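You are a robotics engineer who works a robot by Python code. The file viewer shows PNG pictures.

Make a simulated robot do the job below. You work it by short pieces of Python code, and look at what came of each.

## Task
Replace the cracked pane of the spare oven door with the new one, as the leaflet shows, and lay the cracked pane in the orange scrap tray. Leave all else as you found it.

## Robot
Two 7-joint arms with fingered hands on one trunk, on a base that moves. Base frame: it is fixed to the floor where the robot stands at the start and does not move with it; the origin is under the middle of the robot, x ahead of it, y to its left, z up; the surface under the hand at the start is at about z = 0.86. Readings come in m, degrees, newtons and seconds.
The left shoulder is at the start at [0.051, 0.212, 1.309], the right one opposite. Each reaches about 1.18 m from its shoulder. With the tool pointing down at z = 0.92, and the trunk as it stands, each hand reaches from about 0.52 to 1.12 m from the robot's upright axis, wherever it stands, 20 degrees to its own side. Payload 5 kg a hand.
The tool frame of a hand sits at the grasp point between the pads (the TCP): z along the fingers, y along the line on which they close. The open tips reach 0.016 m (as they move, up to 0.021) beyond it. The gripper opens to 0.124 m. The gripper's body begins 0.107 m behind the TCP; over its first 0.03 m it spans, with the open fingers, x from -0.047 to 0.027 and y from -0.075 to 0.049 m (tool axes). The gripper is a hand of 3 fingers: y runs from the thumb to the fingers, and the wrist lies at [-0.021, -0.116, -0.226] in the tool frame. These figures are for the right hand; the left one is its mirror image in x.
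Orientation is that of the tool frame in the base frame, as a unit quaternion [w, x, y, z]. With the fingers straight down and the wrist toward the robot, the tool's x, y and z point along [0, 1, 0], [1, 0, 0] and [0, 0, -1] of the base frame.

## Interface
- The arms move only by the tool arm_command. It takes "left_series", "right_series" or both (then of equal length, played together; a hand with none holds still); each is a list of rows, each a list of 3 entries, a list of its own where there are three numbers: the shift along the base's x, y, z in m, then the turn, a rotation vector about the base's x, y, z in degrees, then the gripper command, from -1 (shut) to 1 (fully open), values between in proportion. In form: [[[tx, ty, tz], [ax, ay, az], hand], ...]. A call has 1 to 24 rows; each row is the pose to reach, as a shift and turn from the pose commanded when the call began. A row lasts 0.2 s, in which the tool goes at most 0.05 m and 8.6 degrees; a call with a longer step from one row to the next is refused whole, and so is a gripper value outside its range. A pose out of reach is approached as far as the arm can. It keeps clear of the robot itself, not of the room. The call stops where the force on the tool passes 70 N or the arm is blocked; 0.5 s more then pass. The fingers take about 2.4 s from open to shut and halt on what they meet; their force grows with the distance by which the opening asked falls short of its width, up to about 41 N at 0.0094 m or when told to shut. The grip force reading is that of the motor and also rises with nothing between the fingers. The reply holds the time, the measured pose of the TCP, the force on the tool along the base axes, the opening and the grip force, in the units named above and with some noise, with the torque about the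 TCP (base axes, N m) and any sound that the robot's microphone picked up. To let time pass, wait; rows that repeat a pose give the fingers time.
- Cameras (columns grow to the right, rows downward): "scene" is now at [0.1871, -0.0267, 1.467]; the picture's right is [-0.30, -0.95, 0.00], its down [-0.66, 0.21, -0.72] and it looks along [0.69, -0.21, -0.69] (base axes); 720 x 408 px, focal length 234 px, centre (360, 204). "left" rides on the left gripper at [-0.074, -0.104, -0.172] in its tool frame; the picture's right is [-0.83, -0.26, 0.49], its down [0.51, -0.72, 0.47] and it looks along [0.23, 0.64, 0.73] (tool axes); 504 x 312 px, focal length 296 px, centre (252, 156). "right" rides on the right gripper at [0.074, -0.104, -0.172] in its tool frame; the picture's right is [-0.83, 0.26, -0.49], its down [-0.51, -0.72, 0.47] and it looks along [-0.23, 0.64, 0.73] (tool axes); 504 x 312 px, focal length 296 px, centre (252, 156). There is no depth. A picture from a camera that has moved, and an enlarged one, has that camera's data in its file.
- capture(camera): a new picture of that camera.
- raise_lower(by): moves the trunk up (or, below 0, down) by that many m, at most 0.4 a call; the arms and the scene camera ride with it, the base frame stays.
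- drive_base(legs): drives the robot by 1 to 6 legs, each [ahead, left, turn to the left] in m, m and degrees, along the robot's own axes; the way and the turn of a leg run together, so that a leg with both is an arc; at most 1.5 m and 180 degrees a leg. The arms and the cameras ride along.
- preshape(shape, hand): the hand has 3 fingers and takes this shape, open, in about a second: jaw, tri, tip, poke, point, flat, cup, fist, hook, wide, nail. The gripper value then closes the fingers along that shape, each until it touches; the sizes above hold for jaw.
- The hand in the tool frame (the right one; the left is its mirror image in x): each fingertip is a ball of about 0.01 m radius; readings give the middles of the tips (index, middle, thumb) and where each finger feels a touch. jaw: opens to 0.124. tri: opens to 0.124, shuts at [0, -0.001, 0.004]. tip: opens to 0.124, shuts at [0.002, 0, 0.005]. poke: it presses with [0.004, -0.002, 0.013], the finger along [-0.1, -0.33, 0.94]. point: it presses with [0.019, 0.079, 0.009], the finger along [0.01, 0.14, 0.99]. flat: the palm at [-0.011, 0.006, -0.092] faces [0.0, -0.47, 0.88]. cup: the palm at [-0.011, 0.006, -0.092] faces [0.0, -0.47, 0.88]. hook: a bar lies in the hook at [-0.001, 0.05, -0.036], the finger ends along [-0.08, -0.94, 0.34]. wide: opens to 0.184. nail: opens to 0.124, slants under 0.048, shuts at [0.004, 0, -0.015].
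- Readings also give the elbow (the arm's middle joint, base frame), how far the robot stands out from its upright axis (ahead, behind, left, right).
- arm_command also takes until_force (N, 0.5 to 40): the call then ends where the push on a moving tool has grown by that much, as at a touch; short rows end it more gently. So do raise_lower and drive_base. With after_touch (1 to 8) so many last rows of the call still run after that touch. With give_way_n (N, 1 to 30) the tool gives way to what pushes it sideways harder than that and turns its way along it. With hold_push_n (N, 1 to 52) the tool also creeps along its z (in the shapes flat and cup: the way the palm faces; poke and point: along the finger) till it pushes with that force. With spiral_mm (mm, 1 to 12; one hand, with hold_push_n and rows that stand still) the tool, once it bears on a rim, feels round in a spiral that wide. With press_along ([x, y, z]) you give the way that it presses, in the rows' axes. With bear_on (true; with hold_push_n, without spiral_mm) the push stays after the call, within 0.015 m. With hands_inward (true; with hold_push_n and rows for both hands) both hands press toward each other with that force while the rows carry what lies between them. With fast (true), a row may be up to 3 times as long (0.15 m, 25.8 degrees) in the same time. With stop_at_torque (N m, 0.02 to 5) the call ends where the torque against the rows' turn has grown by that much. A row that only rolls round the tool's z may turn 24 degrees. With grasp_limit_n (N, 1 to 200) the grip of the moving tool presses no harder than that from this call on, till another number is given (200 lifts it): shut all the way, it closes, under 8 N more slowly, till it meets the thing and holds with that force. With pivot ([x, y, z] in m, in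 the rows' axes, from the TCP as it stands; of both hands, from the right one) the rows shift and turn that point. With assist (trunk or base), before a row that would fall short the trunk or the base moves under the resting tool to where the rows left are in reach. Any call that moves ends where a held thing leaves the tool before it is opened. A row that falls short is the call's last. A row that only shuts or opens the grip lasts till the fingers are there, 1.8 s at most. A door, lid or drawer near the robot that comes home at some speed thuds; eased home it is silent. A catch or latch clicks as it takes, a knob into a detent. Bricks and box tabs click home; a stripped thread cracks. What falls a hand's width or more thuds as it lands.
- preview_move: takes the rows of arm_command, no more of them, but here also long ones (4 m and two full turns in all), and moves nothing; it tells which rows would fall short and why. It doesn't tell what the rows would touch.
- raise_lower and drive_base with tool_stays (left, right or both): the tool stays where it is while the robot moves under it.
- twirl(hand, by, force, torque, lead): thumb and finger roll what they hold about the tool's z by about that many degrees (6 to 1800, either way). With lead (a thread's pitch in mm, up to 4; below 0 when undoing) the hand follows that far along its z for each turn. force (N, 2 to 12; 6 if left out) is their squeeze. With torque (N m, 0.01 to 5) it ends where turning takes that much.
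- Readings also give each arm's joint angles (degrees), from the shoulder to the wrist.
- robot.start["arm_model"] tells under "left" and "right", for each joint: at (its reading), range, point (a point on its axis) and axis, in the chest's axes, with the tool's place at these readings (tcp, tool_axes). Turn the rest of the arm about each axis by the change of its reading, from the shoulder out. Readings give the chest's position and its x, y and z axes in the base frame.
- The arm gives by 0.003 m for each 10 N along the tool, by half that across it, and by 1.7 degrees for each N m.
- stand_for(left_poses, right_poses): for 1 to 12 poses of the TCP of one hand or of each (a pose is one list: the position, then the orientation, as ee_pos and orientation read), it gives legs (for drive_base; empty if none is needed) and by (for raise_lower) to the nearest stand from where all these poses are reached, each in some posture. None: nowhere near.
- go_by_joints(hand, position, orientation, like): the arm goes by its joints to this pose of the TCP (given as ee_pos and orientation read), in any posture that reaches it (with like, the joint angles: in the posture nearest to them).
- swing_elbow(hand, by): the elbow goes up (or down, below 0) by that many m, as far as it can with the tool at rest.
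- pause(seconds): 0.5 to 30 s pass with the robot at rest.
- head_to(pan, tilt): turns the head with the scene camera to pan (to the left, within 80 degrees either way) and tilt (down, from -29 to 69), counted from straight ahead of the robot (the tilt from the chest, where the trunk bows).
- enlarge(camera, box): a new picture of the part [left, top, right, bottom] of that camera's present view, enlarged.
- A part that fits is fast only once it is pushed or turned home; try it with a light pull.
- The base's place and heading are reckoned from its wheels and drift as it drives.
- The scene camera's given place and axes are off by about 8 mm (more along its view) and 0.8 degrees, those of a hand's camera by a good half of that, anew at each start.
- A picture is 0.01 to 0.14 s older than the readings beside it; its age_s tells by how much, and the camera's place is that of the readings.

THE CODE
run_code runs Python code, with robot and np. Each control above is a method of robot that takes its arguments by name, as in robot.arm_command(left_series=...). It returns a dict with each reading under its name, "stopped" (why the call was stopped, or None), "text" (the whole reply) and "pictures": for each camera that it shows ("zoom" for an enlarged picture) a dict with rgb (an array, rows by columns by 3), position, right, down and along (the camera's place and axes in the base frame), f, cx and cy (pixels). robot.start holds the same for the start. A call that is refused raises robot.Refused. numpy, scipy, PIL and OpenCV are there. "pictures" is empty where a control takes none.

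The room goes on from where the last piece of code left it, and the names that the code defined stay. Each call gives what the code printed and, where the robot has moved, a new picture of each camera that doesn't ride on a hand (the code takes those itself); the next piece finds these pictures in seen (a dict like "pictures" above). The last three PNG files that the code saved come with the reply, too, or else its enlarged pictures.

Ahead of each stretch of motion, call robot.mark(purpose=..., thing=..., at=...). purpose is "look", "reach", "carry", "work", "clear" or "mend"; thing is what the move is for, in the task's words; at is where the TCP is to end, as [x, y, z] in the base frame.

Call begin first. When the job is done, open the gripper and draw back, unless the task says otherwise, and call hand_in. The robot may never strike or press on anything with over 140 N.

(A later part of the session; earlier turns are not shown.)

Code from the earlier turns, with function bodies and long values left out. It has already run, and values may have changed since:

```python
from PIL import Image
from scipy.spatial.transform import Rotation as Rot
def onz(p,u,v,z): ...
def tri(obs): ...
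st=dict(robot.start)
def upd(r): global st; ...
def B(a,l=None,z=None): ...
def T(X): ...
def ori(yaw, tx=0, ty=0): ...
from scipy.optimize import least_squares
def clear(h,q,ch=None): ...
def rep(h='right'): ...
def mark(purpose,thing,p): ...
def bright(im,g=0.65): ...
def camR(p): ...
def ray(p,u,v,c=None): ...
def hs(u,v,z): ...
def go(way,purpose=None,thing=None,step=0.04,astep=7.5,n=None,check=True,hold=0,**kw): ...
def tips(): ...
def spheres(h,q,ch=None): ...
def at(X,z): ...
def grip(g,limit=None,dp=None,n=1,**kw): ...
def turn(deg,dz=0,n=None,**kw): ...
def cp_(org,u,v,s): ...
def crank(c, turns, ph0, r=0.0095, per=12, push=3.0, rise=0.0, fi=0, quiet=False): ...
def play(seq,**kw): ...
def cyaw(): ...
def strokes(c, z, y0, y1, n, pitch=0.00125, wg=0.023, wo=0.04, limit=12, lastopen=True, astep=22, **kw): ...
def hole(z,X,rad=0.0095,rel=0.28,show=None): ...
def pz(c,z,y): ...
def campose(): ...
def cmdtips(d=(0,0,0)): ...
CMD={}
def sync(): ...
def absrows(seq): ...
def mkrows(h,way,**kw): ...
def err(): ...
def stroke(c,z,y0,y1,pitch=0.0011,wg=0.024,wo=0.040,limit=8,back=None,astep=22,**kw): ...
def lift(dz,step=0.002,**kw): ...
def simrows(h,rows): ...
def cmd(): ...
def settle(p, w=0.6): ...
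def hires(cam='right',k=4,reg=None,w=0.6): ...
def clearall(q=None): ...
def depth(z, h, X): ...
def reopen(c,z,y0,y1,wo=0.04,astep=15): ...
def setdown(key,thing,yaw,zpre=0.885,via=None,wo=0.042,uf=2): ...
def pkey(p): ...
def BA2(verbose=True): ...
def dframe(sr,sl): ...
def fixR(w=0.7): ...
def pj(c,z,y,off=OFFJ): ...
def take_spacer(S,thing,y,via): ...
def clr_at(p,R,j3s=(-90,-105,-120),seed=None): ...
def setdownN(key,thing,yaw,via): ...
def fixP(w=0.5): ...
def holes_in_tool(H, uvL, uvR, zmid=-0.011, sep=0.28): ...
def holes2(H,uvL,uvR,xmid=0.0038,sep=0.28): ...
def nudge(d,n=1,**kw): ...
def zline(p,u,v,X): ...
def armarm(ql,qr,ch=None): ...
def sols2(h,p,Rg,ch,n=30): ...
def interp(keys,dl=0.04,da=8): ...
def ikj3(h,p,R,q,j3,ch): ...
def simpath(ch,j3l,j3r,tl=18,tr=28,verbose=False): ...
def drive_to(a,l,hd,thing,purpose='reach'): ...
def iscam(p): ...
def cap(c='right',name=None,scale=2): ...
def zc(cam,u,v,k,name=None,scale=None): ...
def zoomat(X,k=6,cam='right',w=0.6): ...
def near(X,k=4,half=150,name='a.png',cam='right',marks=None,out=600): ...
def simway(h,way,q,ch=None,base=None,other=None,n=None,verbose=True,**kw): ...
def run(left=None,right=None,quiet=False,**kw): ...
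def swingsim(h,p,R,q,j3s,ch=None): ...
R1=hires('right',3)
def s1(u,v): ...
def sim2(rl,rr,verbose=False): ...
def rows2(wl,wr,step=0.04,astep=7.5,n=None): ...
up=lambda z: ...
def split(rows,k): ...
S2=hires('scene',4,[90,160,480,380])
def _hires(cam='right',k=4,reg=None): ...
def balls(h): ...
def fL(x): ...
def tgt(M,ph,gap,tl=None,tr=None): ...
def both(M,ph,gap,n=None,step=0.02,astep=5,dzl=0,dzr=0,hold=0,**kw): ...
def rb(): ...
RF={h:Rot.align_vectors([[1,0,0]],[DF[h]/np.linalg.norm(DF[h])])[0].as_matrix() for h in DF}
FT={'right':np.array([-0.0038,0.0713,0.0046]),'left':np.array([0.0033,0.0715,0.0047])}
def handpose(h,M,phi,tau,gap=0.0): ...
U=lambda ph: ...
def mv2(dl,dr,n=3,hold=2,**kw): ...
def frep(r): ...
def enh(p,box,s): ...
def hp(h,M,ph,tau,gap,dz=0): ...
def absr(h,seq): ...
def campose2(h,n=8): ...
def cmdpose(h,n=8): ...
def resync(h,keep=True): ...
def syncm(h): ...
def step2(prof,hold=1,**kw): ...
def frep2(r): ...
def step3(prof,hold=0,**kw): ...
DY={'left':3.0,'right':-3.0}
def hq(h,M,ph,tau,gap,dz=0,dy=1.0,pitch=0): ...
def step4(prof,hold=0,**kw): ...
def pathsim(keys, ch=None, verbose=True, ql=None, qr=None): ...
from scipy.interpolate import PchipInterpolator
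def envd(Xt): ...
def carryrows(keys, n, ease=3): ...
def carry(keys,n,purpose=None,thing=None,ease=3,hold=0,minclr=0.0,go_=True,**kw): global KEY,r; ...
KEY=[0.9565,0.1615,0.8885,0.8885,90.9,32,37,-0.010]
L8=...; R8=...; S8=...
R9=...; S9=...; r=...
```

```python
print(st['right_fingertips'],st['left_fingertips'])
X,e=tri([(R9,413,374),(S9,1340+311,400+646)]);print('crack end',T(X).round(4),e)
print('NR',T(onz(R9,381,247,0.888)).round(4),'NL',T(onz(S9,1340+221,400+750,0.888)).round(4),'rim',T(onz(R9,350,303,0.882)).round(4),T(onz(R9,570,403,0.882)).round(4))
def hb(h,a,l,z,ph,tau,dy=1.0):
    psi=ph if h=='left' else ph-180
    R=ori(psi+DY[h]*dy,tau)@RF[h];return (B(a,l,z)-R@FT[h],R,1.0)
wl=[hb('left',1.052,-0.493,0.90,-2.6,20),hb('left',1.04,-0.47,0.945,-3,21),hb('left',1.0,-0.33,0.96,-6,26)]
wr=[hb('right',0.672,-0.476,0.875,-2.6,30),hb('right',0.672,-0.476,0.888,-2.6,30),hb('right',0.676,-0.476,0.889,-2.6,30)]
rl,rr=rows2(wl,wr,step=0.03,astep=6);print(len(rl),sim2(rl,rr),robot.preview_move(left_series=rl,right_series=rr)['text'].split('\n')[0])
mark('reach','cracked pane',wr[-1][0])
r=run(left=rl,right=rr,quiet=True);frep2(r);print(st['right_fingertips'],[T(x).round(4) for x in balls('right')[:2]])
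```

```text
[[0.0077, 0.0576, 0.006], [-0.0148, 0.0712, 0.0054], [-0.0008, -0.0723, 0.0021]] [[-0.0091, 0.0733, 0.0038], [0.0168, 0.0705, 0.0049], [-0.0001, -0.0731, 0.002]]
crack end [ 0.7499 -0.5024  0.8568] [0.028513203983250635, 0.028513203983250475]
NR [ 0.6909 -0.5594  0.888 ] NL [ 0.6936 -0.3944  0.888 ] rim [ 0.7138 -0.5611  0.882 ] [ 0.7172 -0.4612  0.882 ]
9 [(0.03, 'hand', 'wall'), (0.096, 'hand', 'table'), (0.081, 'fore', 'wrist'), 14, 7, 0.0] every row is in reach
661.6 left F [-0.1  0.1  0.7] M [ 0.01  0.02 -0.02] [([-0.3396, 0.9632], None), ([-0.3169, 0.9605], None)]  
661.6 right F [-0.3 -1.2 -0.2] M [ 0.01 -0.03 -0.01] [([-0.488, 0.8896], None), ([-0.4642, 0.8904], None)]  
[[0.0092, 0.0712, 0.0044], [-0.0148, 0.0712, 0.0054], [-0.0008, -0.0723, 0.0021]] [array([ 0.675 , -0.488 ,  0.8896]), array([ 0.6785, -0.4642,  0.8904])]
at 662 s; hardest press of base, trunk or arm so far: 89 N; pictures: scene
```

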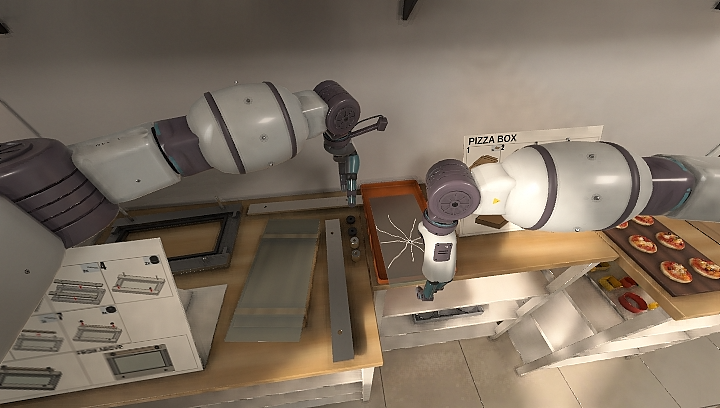

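```python
sr=[hb('right',a,-0.476-(a-0.69)*0.045,z,-2.6,30) for a,z in((0.682,0.888),(0.688,0.888),(0.694,0.888),(0.698,0.890),(0.701,0.8935),(0.705,0.8945),(0.710,0.8945),(0.715,0.8945),(0.719,0.8945),(0.722,0.8945))]
mark('work','cracked pane',sr[-1][0])
r=run(right=absr('right',sr),quiet=True,until_force=6);frep2(r);print([T(x).round(4) for x in balls('right')[:2]])
R10=hires('right',2);Image.fromarray(bright(R10['rgb'])).save('r.png')
S10=hires('scene',4,[340,90,540,310]);Image.fromarray(bright(S10['rgb'][400:1240,1340:2160])).save('s.png')
```

```text
664.0 left F [-0.5  0.8 -0.8] M [-0.02 -0.    0.01] [([-0.3395, 0.963], None), ([-0.3168, 0.9603], None)]  
664.0 right F [ 0.1 -0.1  0.3] M [-0.05  0.02 -0.01] [([-0.4904, 0.8934], [-4.2, 2.1, -9.0]), ([-0.4671, 0.894], None)]  
[array([ 0.7201, -0.4904,  0.8934]), array([ 0.7232, -0.4671,  0.894 ])]
at 664 s; hardest press of base, trunk or arm so far: 89 N; pictures: scene, r.png, s.png
```

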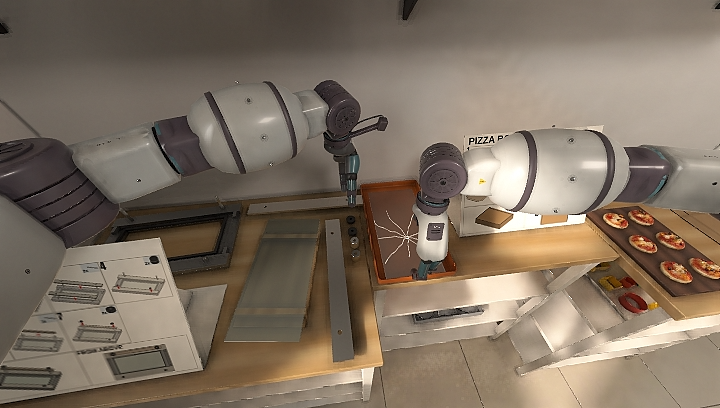

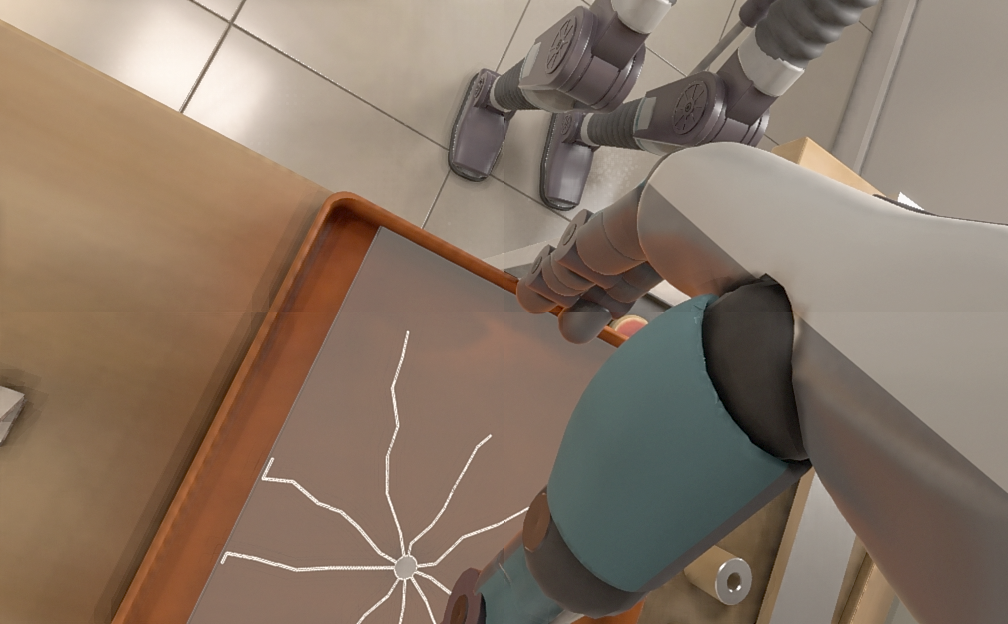

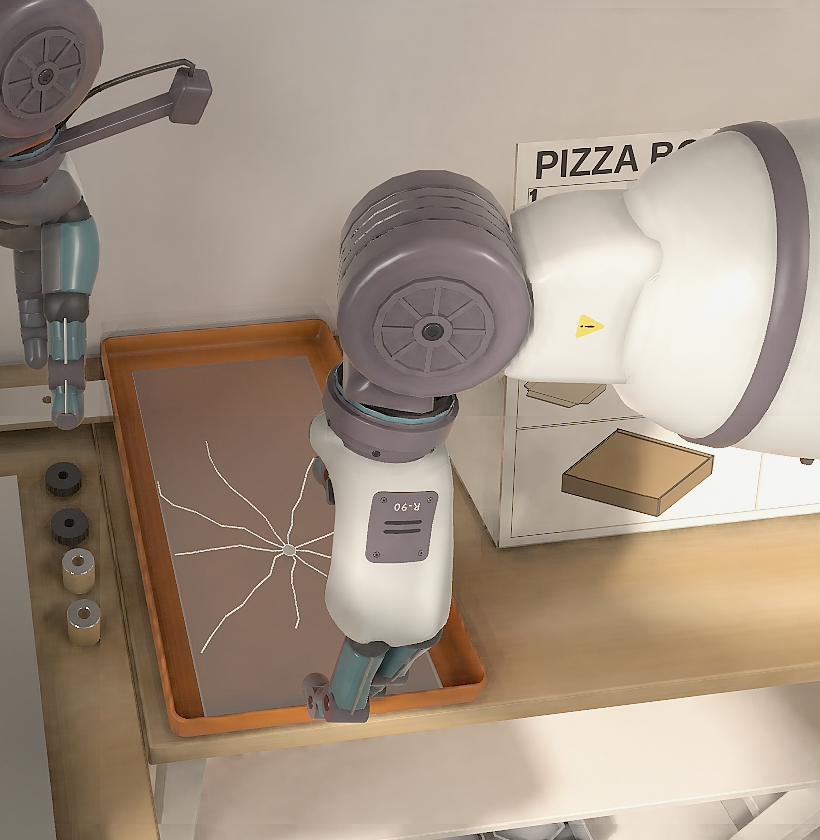

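```python
print('board near',T(onz(S2,360+573,640+667,0.866)).round(4),T(onz(S2,360+862,640+668,0.86)).round(4))
c4=[onz(S2,360+535,640+726,0.8855),onz(S2,360+838,640+728,0.8855),onz(S2,360+919,640+236,0.8855),onz(S2,360+712,640+236,0.8855)];print([T(x).round(4) for x in c4])
DY={'left':0.5,'right':-1.5}
Mn=B(0.7962,-0.1197,0.8745);PN=-9.6;TL,TR=32,36
wl=[hb('left',0.995,-0.22,0.945,-8,30),hq('left',Mn,PN,TL,0.006,0.045),hq('left',Mn,PN,TL,0.006,0.028)]
wr=[hb('right',0.72,-0.46,0.925,-3,30),hb('right',0.70,-0.30,0.94,-6,32),hb('right',0.64,-0.15,0.935,-9,35),hq('right',Mn,PN,TR,0.006,0.045),hq('right',Mn,PN,TR,0.006,0.028)]
rl,rr=rows2(wl,wr,step=0.033,astep=6);print(len(rl),sim2(rl,rr,True));pv=robot.preview_move(left_series=rl,right_series=rr)['text'].split('\n')[0];print(pv)
if 'every row' in pv:
    mark('reach','new pane',wr[-1][0])
    r=run(left=rl,right=rr,quiet=True);frep2(r)
    L11=hires('left',3);R11=hires('right',3)
    Image.fromarray(bright(L11['rgb'])).save('l.png');Image.fromarray(bright(R11['rgb'])).save('r.png')
```

```text
board near [ 0.6722 -0.0143  0.866 ] [ 0.6459 -0.1794  0.86  ]
[array([ 0.6369, -0.0093,  0.8855]), array([ 0.6089, -0.171 ,  0.8855]), array([ 0.9557, -0.2291,  0.8855]), array([ 0.9842, -0.0645,  0.8855])]
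((0.064, 'upper', 'leaf'), (0.134, 'hand', 'table'), (0.084, 'cam', 'wrist'), 31, 13, 0.0, [105.0, 13.0, -90.0, 87.0, 75.0, -84.0, 62.0], [93.0, 70.0, -85.0, 131.0, -95.0, 83.0, 76.0])
((0.066, 'upper', 'leaf'), (0.157, 'hand', 'table'), (0.084, 'cam', 'wrist'), 31, 12, 0.0, [105.0, 17.0, -90.0, 89.0, 77.0, -84.0, 58.0], [95.0, 59.0, -84.0, 132.0, -95.0, 86.0, 89.0])
((0.064, 'fore', 'leaf'), (0.165, 'hand', 'table'), (0.104, 'cam', 'wrist'), 31, 13, 0.0, [104.0, 21.0, -89.0, 89.0, 78.0, -84.0, 53.0], [96.0, 46.0, -84.0, 131.0, -97.0, 88.0, 103.0])
((0.048, 'fore', 'leaf'), (0.152, 'upper', 'pizza'), (0.097, 'fore', 'wrist'), 32, 14, 0.0, [104.0, 25.0, -90.0, 90.0, 79.0, -83.0, 49.0], [96.0, 33.0, -86.0, 130.0, -101.0, 90.0, 116.0])
((0.035, 'fore', 'leaf'), (0.138, 'hand', 'leaf'), (0.084, 'fore', 'wrist'), 32, 18, 0.0, [103.0, 28.0, -90.0, 91.0, 80.0, -83.0, 45.0], [96.0, 20.0, -88.0, 126.0, -104.0, 92.0, 127.0])
((0.022, 'fore', 'leaf'), (0.116, 'hand', 'leaf'), (0.082, 'fore', 'wrist'), 33, 20, 0.0, [102.0, 29.0, -91.0, 91.0, 79.0, -82.0, 44.0], [94.0, 16.0, -90.0, 124.0, -107.0, 91.0, 129.0])
15 [(0.022, 'fore', 'leaf'), (0.116, 'hand', 'leaf'), (0.081, 'fore', 'wrist'), 31, 12, 0.0]
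every row is in reach
667.5 left F [-0.8 -0.5  0.8] M [-0.02  0.01  0.  ] [([-0.1627, 0.9066], None), ([-0.1402, 0.9039], None)]  
667.5 right F [0.3 0.5 0.1] M [ 0.02 -0.01  0.02] [([-0.1009, 0.9017], None), ([-0.078, 0.9022], None)]
at 668 s; hardest press of base, trunk or arm so far: 89 N; pictures: scene, l.png, r.png
```

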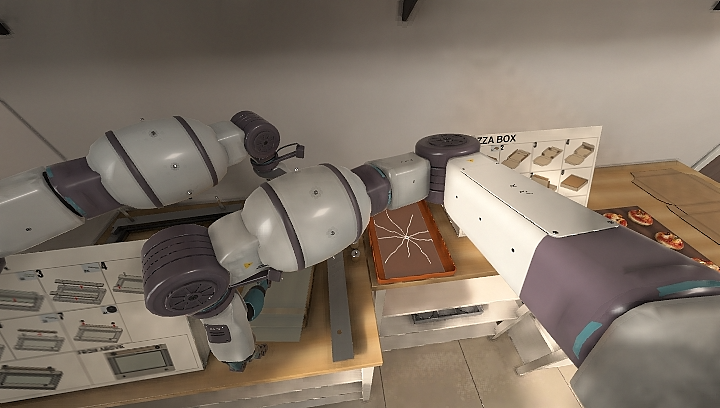

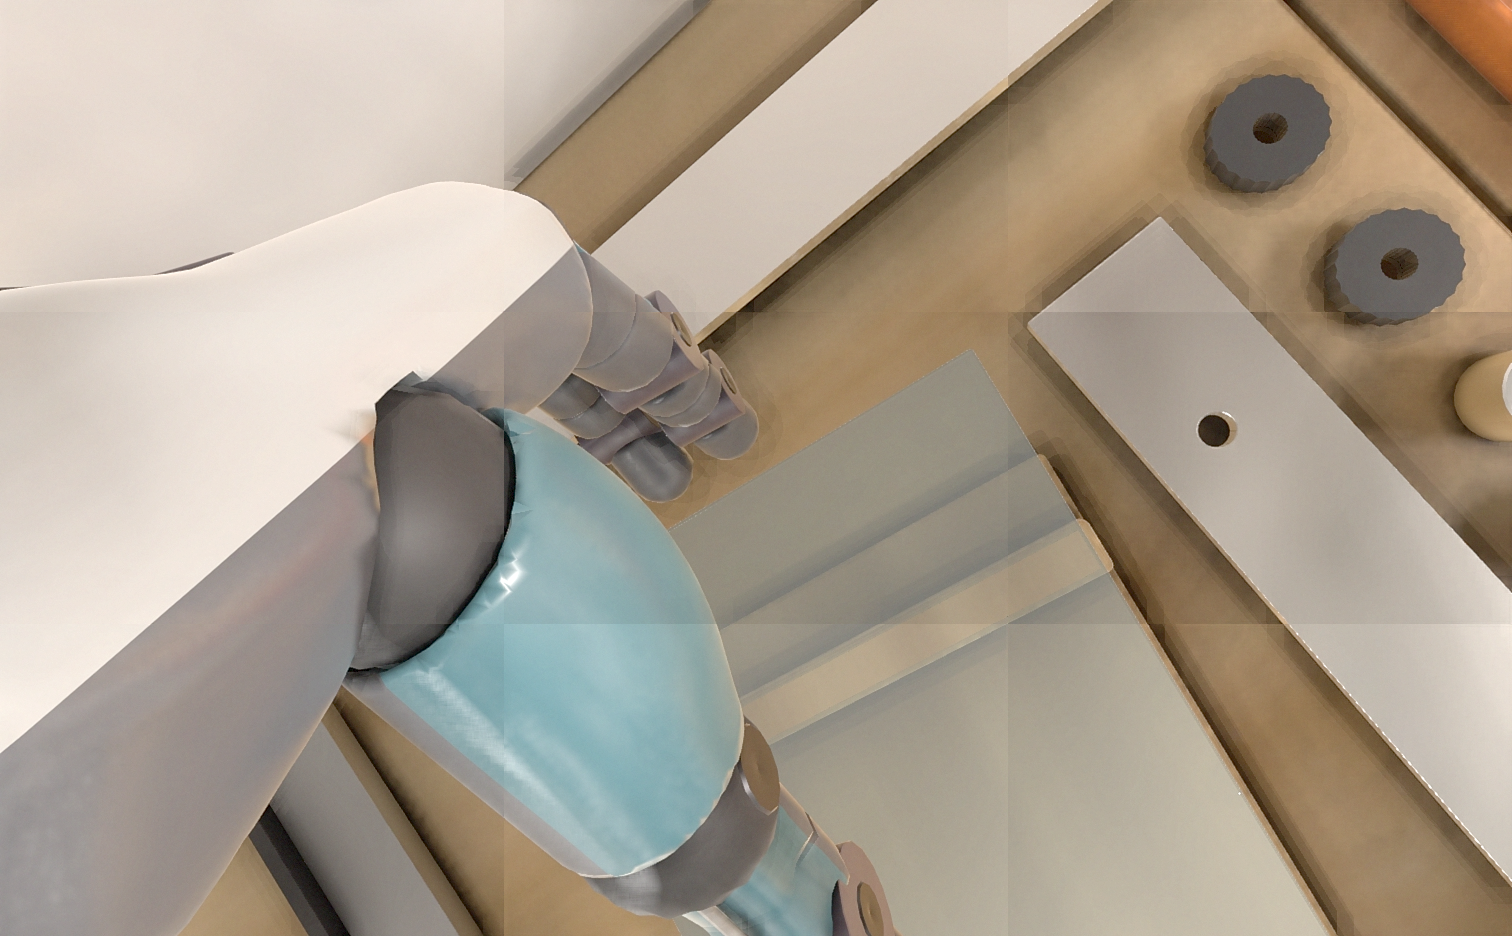

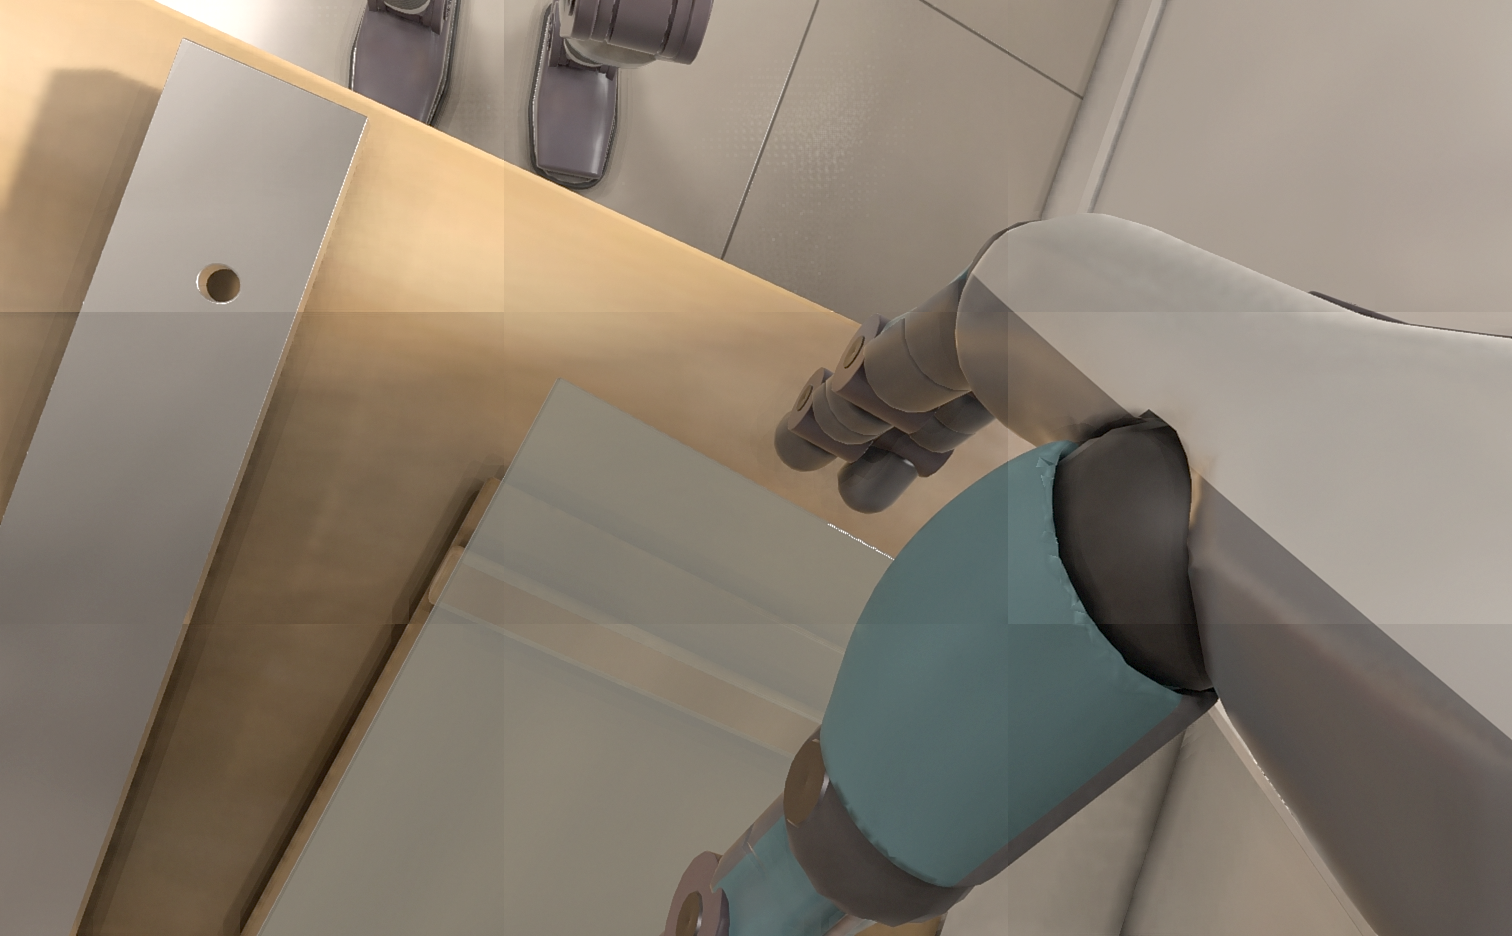

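```python
print(T(st['left_elbow']),clear('left',st['left_joint angles']),st['left_joint angles'])
print('BR',T(tri([(L11,973,350),(S2,360+919,640+236),(R1,285,786)])[0]).round(4),T(onz(L11,973,350,0.885)).round(4),T(onz(L11,672,525,0.885)).round(4),T(onz(L11,1330,930,0.885)).round(4))
print('FR',T(tri([(R11,559,378),(S2,360+838,640+728)])[0]).round(4),T(onz(R11,559,378,0.885)).round(4),T(onz(R11,893,559,0.885)).round(4),T(onz(R11,265,930,0.885)).round(4))
print([T(x).round(4) for x in balls('left')[:2]],[T(x).round(4) for x in balls('right')[:2]])
mark('reach','new pane',CMD['left'][0])
r=upd(robot.swing_elbow(hand='left',by=float(min(0.2,1.375-st['left_elbow'][2]))));rep('left');print(T(st['left_elbow']))
```

```text
[0.6541 0.2025 1.2394] (0.023, 'fore', 'leaf') [101.5, 28.5, -90.5, 90.1, 78.7, -81.8, 43.8]
BR [ 0.9565 -0.2292  0.8848] [ 0.9563 -0.2295  0.885 ] [ 0.9745 -0.125   0.885 ] [ 0.7818 -0.202   0.885 ]
FR [ 0.6109 -0.1702  0.8791] [ 0.6114 -0.1712  0.885 ] [ 0.6319 -0.0516  0.885 ] [ 0.7789 -0.1989  0.885 ]
[array([ 0.9828, -0.1627,  0.9066]), array([ 0.9867, -0.1402,  0.9039])] [array([ 0.6053, -0.1009,  0.9017]), array([ 0.6105, -0.078 ,  0.9022])]
left t 669.1 T [ 0.9269 -0.1457  0.9462] yaw -9.16 z [-0.523  0.086 -0.848] F [ 0.   0.6 -0.6] M [ 0.    0.   -0.01] w 0.1209 gf 0.1 q [120.4, 24.5, -117.1, 90.3, 95.7, -63.7, 44.9] clr (0.085, 'fore', 'leaf') stop None
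[0.6744 0.1738 1.3618]
at 669 s; hardest press of base, trunk or arm so far: 89 N; pictures: scene
```

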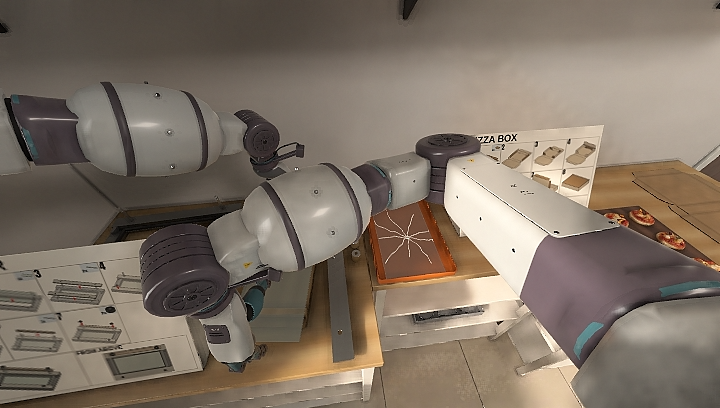

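```python
resync('left');resync('right')
Mn=B(0.7975,-0.1194,0.8735)
mark('reach','new pane',hq('right',Mn,PN,TR,0.003)[0])
r=step4([(Mn,PN,0.006,z,z) for z in(0.023,0.014,0.006)]+[(Mn,PN,0.004,0.001,0.001),(Mn,PN,0.0,0.0,0.0),(Mn,PN,-0.004,0,0),(Mn,PN,-0.007,0,0),(Mn,PN,-0.009,0,0)])
if T(r['left_force'])[0]>2 and T(r['right_force'])[0]<-2:
    mark('carry','new pane',hq('right',Mn,PN,TR,-0.009,0.02)[0])
    r=step4([(Mn,PN,-0.009,z,z) for z in(0.004,0.011,0.018,0.022)],hold=1)
    S12=hires('scene',4,[180,170,400,400]);Image.fromarray(bright(S12['rgb'][720:1600,760:1500])).save('s.png')
```

```text
671.1 left F [ 4.5 -0.3 -0.5] M [-0.03 -0.1   0.05] [([-0.161, 0.8746], [-5.5, 0.0, 8.9]), ([-0.137, 0.8731], None)]  
671.1 right F [-3.3  0.1  0.3] M [ 0.01  0.11 -0.04] [([-0.1016, 0.8732], [2.6, -2.8, 13.0]), ([-0.0789, 0.8742], None)]  
672.4 left F [11.6 -2.1 -2.5] M [-0.02 -0.18  0.08] [([-0.1597, 0.8987], [-2.5, 1.8, 11.1]), ([-0.1363, 0.896], [-5.9, 3.1, 6.0])]  
672.4 right F [-11.1   1.9  -2.5] M [-0.01  0.19 -0.05] [([-0.1017, 0.8953], [-0.2, -1.1, 16.1]), ([-0.0782, 0.8954], [1.4, 1.7, 7.5])]
at 673 s; hardest press of base, trunk or arm so far: 89 N; pictures: scene, s.png
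```

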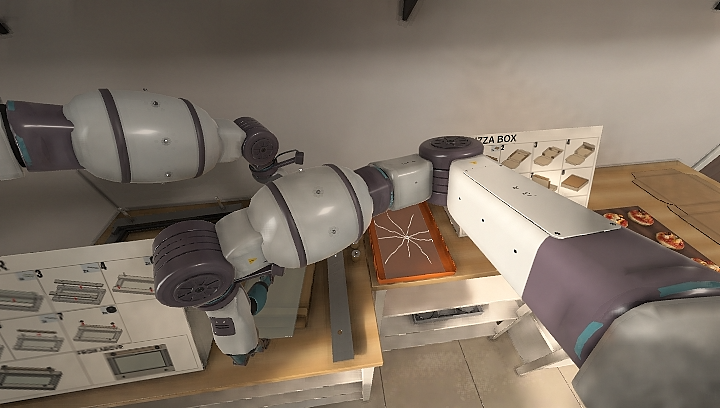

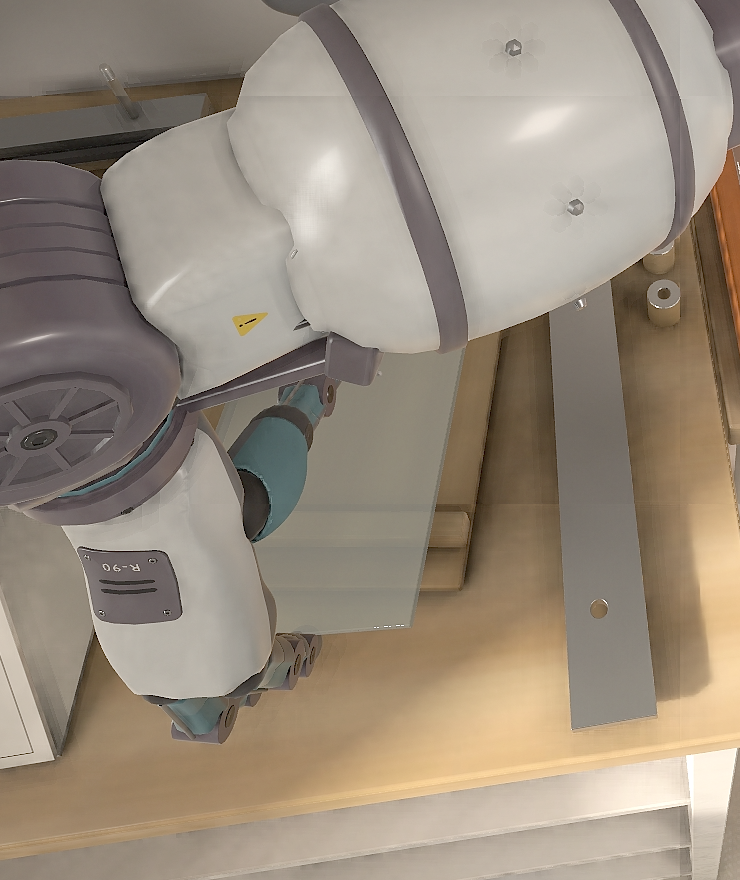

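```python
def carryrows(keys,n,ease=3):
    # keys: (a,l,zl,zr,phi,tl,tr,gap,dyl,dyr)
    K_=np.array(keys,float)
    d=np.r_[0,np.cumsum([np.linalg.norm([*(b[:2]-a[:2]),1.5*max(abs(b[2:4]-a[2:4])),0.0045*(b[4]-a[4]),0.003*max(abs(b[5:7]-a[5:7])),2*(b[7]-a[7]),0.002*max(abs(b[8:]-a[8:]))]) for a,b in zip(K_[:-1],K_[1:])])]
    w=np.minimum(np.minimum(np.arange(1,n+1),np.arange(n,0,-1))/(ease+1),1.0);s=np.cumsum(w)/w.sum()*d[-1]
    P=PchipInterpolator(d,K_)(s)
    sl=[hq('left',B(k[0],k[1],k[2]),k[4],k[5],k[7],0,k[8]) for k in P];sr=[hq('right',B(k[0],k[1],k[3]),k[4],k[6],k[7],0,k[9]) for k in P]
    return absr('left',sl),absr('right',sr),sr[-1][0]
DY={'left':1.0,'right':-1.0}
KEY=[0.7975,-0.1194,0.8955,0.8955,-9.6,32,36,-0.009,0.5,1.5]
r=carry([KEY,(0.805,-0.125,0.915,0.915,-5,32,36,-0.009,1,2),(0.85,-0.15,0.922,0.922,20,31,36,-0.009,2,2.5),(0.90,-0.15,0.922,0.922,55,30,35,-0.009,2,2.5),(0.935,-0.10,0.922,0.922,86,30,35,-0.009,2,2.5)],22,'carry','new pane')
print(T(st['left_elbow']),clear('left',st['left_joint angles']),st['left_joint angles'])
```

```text
[(0.059, 'cam', 'wall'), (0.061, 'cam', 'wall'), (0.08, 'fore', 'wrist'), 20, 16, 0.0] every row is in reach max step 0.022
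677.4 left F [ 1.1 12.2 -2.4] M [ 0.18 -0.05  0.05] [([0.075, 0.9242], [-0.8, -2.8, 10.8]), ([0.0786, 0.922], [-2.1, -5.1, 5.1])]  
677.4 right F [ -0.1 -12.9  -2.5] M [-0.17 -0.02 -0.01] [([-0.277, 0.9223], [0.9, 1.1, 14.9]), ([-0.2767, 0.9206], [-2.0, 2.6, 8.0])]  
  extra {'left_touch': [[-0.0083, 0.0594, -0.0031], [0.0169, 0.0639, 0.0035], None], 'right_touch': [[0.0088, 0.0573, -0.0071], [-0.0184, 0.0649, 0.0004], None], "left joints allow a turn about the tool's z of": [80.0, -90.0]}
[0.5939 0.2696 1.3861] (0.071, 'cam', 'wall') [125.3, 38.5, -122.9, 94.2, 94.7, -71.0, 131.4]
at 677 s; hardest press of base, trunk or arm so far: 89 N; pictures: scene
```

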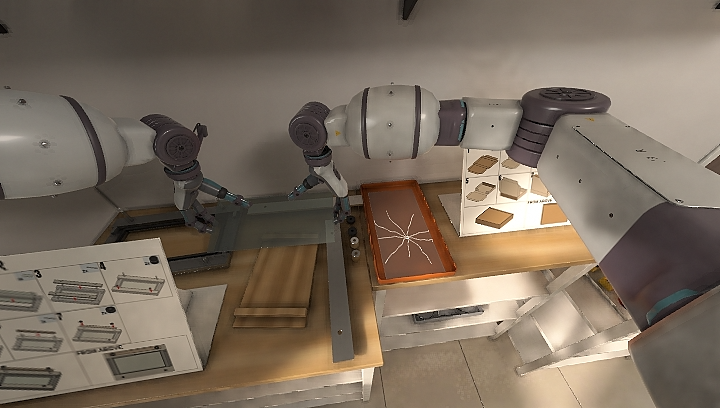

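```python
r=carry([KEY,(0.945,0.0,0.921,0.921,90.5,29,35,-0.009,2,2.5),(0.953,0.12,0.916,0.916,90.9,28,35,-0.009,2,2.5),(0.9555,0.163,0.905,0.905,90.9,28,35,-0.009,2,2.5)],15,'carry','new pane')
if r:
    L13=hires('left',3);R13=hires('right',3)
    Image.fromarray(bright(L13['rgb'])).save('l.png');Image.fromarray(bright(R13['rgb'])).save('r.png')
    S13=hires('scene',6,[120,180,280,290]);Image.fromarray(bright(S13['rgb'][1100:1750,720:1700])).resize((1470,975),Image.LANCZOS).save('s.png')
```

```text
[(0.061, 'fore', 'leaf'), (0.04, 'cam', 'wall'), (0.159, 'wrist', 'wrist'), 22, 26, 0.0] every row is in reach max step 0.023
680.9 left F [-0.4 11.6 -4.1] M [0.16 0.05 0.06] [([0.3394, 0.9059], [-0.9, -2.5, 11.5]), ([0.3423, 0.9037], [-1.5, -7.0, 5.5])]  
680.9 right F [  1.1 -12.7  -2.8] M [-0.18 -0.07  0.  ] [([-0.0141, 0.9054], [0.5, -0.1, 16.4]), ([-0.0174, 0.9056], [-2.1, 1.7, 7.1])]  
  extra {'left_touch': [[-0.0074, 0.0583, -0.0037], [0.0169, 0.0623, 0.0037], None], 'right_touch': [[0.0082, 0.057, -0.0082], [-0.0193, 0.0658, -0.001], None], "left joints allow a turn about the tool's z of": [180.0, -80.0]}
at 681 s; hardest press of base, trunk or arm so far: 89 N; pictures: scene, l.png, r.png, s.png
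```

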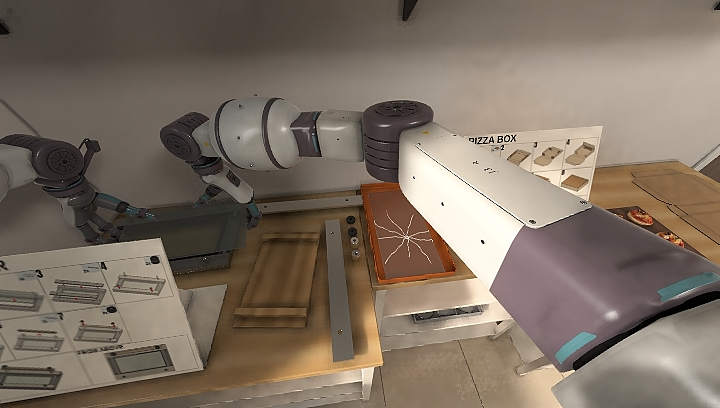

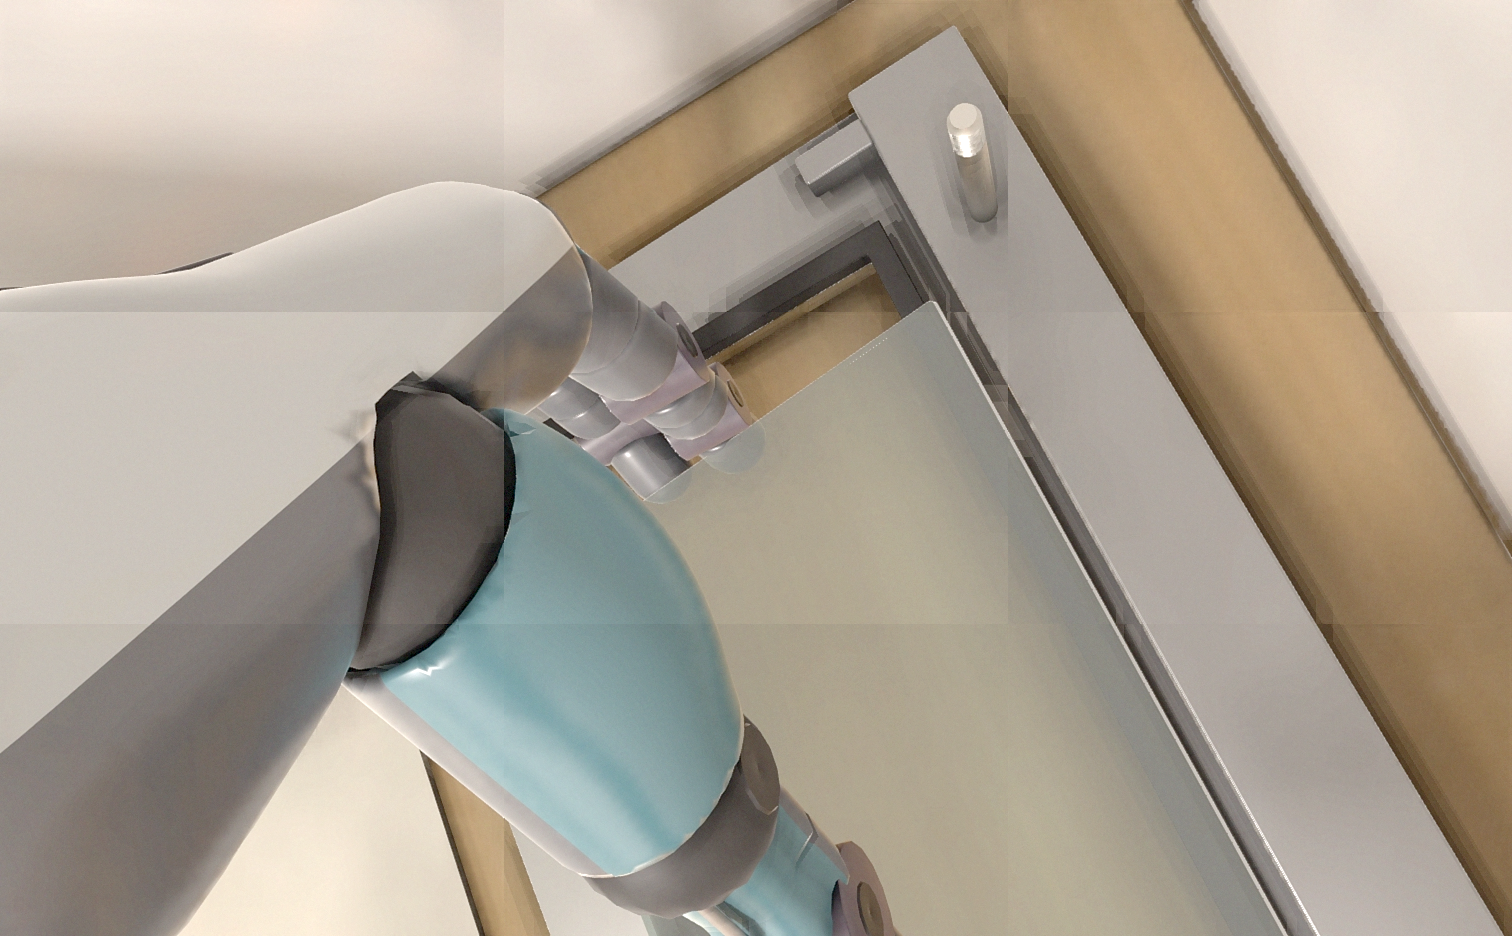

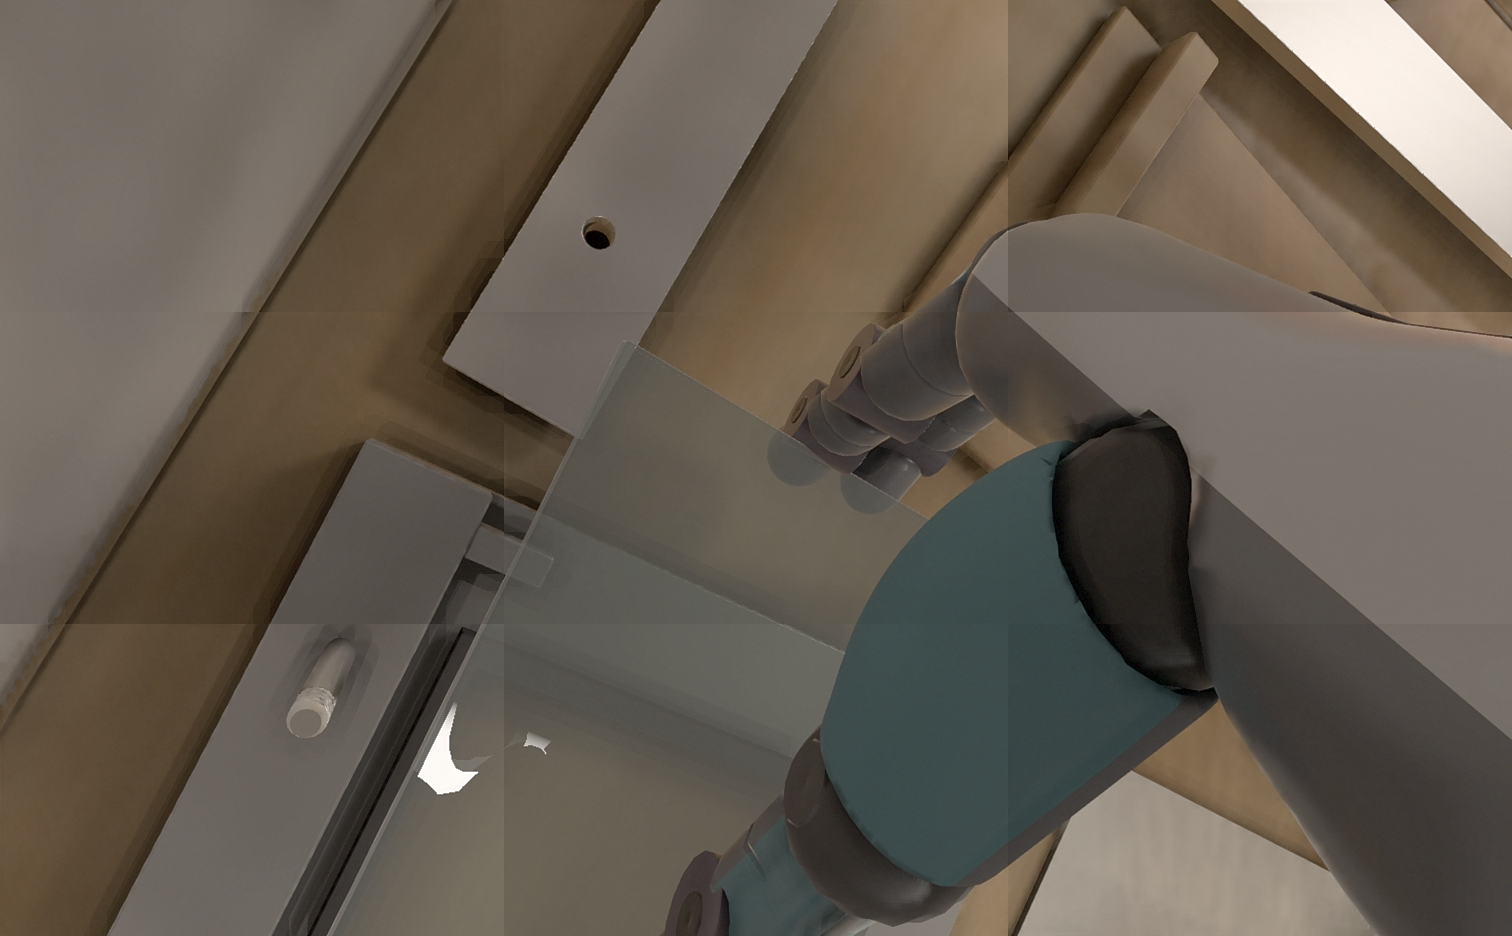

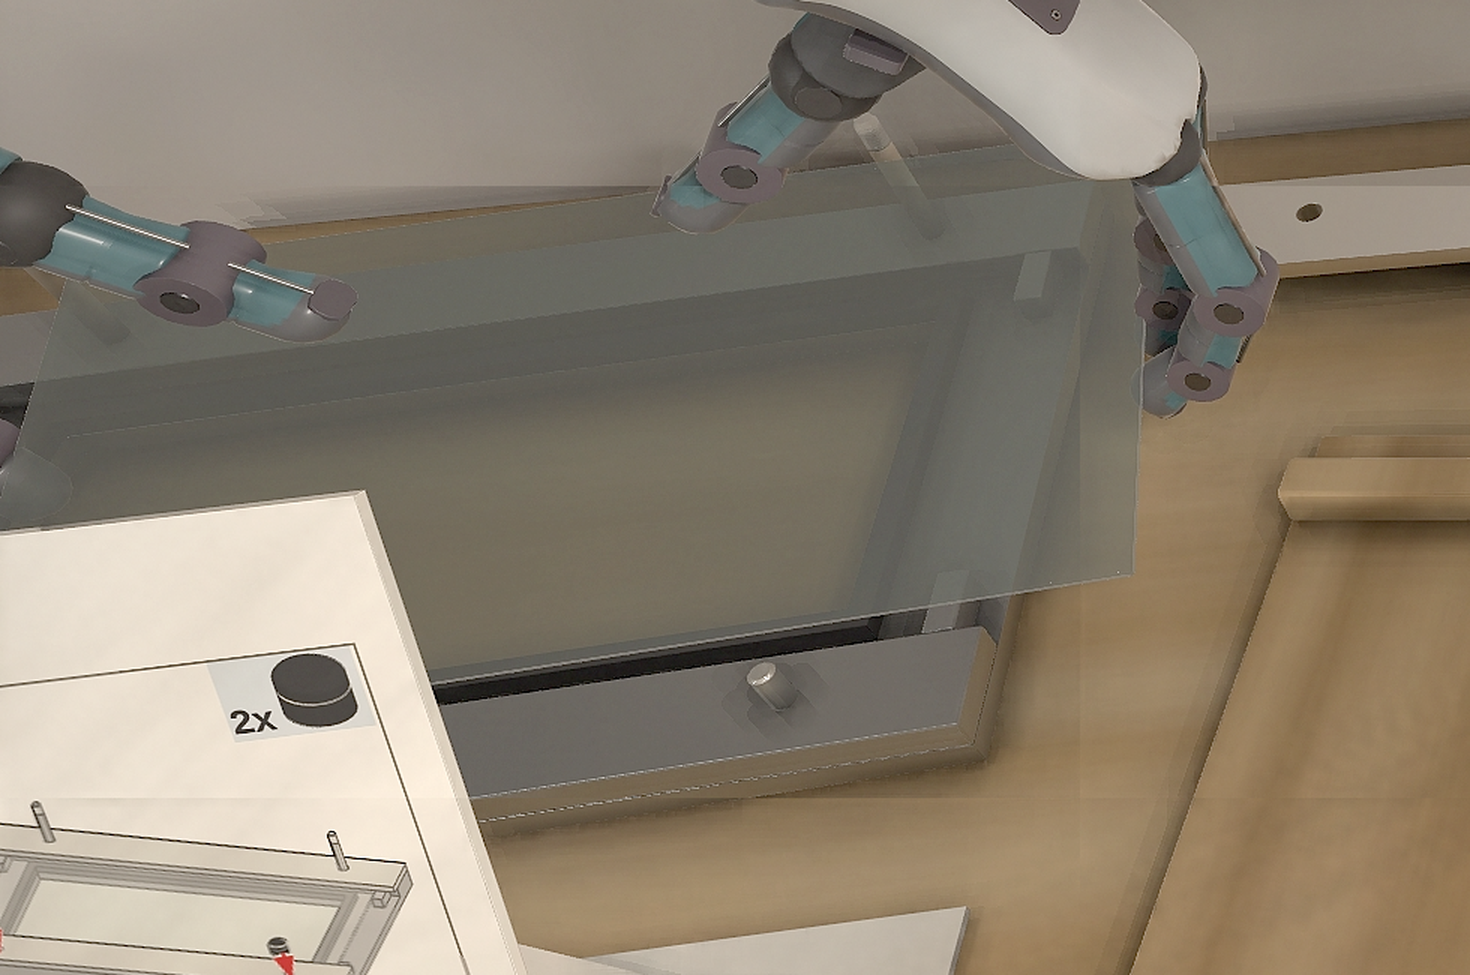

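```python
def s13(u_,v_): return (S13,720+u_/1.5,1100+v_/1.5)
def panefit(corners,edges,x0):
    # corners: (pic,u,v,sx,sy); edges: (pic,u,v,'L'/'R'/'F'/'N'); pane axes: x to the far edge, y to the left
    def P(x,sx,sy):
        R=Rot.from_euler('zxy',x[3:6][::-1]*0+[x[5],x[4],-x[3]],degrees=True).as_matrix() if False else (Rot.from_euler('z',x[5],degrees=True)*Rot.from_euler('x',x[4],degrees=True)*Rot.from_euler('y',-x[3],degrees=True)).as_matrix()
        return B(*(x[:3]+R@np.array([0.082*sx,0.175*sy,0])))
    E={'L':((1,1),(-1,1)),'R':((1,-1),(-1,-1)),'F':((1,1),(1,-1)),'N':((-1,1),(-1,-1))}
    def f(x):
        o=[]
        for p,u_,v_,sx,sy in corners:
            c,d=ray(p,u_,v_);o+=list(np.cross(P(x,sx,sy)-c,d))
        for p,u_,v_,e in edges:
            c,d=ray(p,u_,v_);A,Bq=P(x,*E[e][0]),P(x,*E[e][1]);n=np.cross(Bq-A,d);o.append((A-c)@n/np.linalg.norm(n))
        return np.array(o)*1000
    s=least_squares(f,np.array(x0,float),x_scale=[.001,.001,.001,1,1,1]);x=s.x
    print('centre',x[:3].round(4),'roll(far up)',x[3].round(1),'pitch(left up)',x[4].round(1),'yaw',x[5].round(2),'res',s.fun.round(1))
    print({k:T(P(x,*v)).round(4).tolist() for k,v in {'FL':(1,1),'FR':(1,-1),'NL':(-1,1),'NR':(-1,-1)}.items()});return x
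x=panefit([(L13,933,301,1,1),(R13,627,341,1,-1),(*s13(1133,574),-1,-1)],[(L13,648,497,'L'),(L13,1280,930,'F'),(R13,925,518,'R'),(R13,335,930,'F'),(*s13(1143,330),'R'),(*s13(437,682),'N'),(*s13(250,246),'F'),(*s13(1000,148),'F'),(*s13(65,287),'L'),(*s13(18,440),'L')],[0.955,0.163,0.917,12,0,0.9])
print('far rail inner: L',T(onz(L13,850,96,0.8857)).round(4),T(onz(L13,1318,930,0.8857)).round(4),'R',T(onz(R13,492,495,0.8857)).round(4),T(onz(R13,276,930,0.8857)).round(4))
print('near rail inner',T(onz(*s13(980,626),0.8857)).round(4),T(onz(*s13(445,703),0.8857)).round(4),'CR',T(onz(*s13(761,674),0.900)).round(4))
print('SL',T(onz(L13,964,115,0.9438)).round(4),'SR',T(onz(R13,307,722,0.9438)).round(4),T(onz(*s13(864,121),0.9438)).round(4))
print([T(x_).round(4) for x_ in balls('left')[:2]],[T(x_).round(4) for x_ in balls('right')[:2]])
```

```text
centre [0.9554 0.1625 0.9143] roll(far up) 18.9 pitch(left up) -0.7 yaw 0.77 res [-1.8  0.5  0.1  1.7  0.3 -0.3 -0.1 -0.4 -0.2 -1.  -1.   0.8  0.8 -0.4 -0.1 -0.2 -0.1  0.   1. ]
{'FL': [1.0306, 0.3389, 0.9387], 'FR': [1.0353, -0.0111, 0.9429], 'NL': [0.8754, 0.3361, 0.8857], 'NR': [0.8801, -0.0138, 0.8898]}
far rail inner: L [1.0369 0.4241 0.8857] [1.0426 0.1663 0.8857] R [1.0418 0.0384 0.8857] [1.0395 0.1677 0.8857]
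near rail inner [0.8716 0.0327 0.8857] [0.8703 0.19   0.8857] CR [0.8541 0.0868 0.9   ]
SL [1.0554 0.3708 0.9438] SR [1.0577 0.0941 0.9438] [1.056  0.0897 0.9438]
[array([0.9637, 0.3394, 0.9059]), array([0.9401, 0.3423, 0.9037])] [array([ 0.9733, -0.0141,  0.9054]), array([ 0.9476, -0.0174,  0.9056])]
at 681 s; hardest press of base, trunk or arm so far: 89 N; pictures: none, as the robot has not moved
```

```python
r=carry([KEY,(0.9557,0.163,0.892,0.895,90.85,28,35,-0.008,2,2.5),(0.9558,0.163,0.881,0.886,90.85,28,35,-0.005,2,2.5)],8,'carry','new pane',ease=1)
if r and abs(T(r['left_force'])[0])<5:
    r=carry([KEY,(0.9558,0.163,0.876,0.881,90.85,28,35,-0.002,2,2.5),(0.9558,0.163,0.875,0.880,90.85,28,35,0.003,2,2.5)],6,'clear','new pane',ease=1,hold=1)
L14=hires('left',3);R14=hires('right',3)
Image.fromarray(bright(L14['rgb'])).save('l.png');Image.fromarray(bright(R14['rgb'])).save('r.png')
S14=hires('scene',6,[120,180,280,290]);Image.fromarray(bright(S14['rgb'][1100:1750,720:1700])).resize((1470,975),Image.LANCZOS).save('s.png')
```

```text
[(0.038, 'fore', 'leaf'), (0.039, 'cam', 'wall'), (0.159, 'wrist', 'wrist'), 26, 27, 0.0] every row is in reach max step 0.004
683.0 left F [-0.2  8.8 -1. ] M [0.1  0.03 0.03] [([0.3385, 0.8828], [-0.3, -2.0, 11.6]), ([0.346, 0.8796], None)]  
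683.0 right F [-0.3 -8.7 -2.9] M [-0.09 -0.03  0.  ] [([-0.0129, 0.8863], [1.2, -0.9, 16.1]), ([-0.018, 0.8839], None)]  
  extra {'left_touch': [[-0.0079, 0.0555, -0.0036], None, None], 'right_touch': [[0.0082, 0.0551, -0.0077], None, None], "left joints allow a turn about the tool's z of": [170.0, -70.0]}
[(0.033, 'fore', 'leaf'), (0.039, 'cam', 'wall'), (0.168, 'wrist', 'wrist'), 25, 27, 0.0] every row is in reach max step 0.003
684.9 left F [ 1.1  2.1 -2.6] M [-0.03  0.02 -0.02] [([0.3383, 0.8776], [0.5, -3.5, 11.4]), ([0.3494, 0.8735], None)]  
684.9 right F [ 0.8 -0.9 -2. ] M [ 0.05 -0.02 -0.01] [([-0.0156, 0.8831], [1.1, 0.1, 13.0]), ([-0.0243, 0.8787], None)]  
  extra {'left_touch': [[-0.0082, 0.0507, -0.0016], None, None], 'right_touch': [[0.0077, 0.0521, -0.0043], None, None], "left joints allow a turn about the tool's z of": [170.0, -70.0]}
at 685 s; hardest press of base, trunk or arm so far: 89 N; pictures: scene, l.png, r.png, s.png
```

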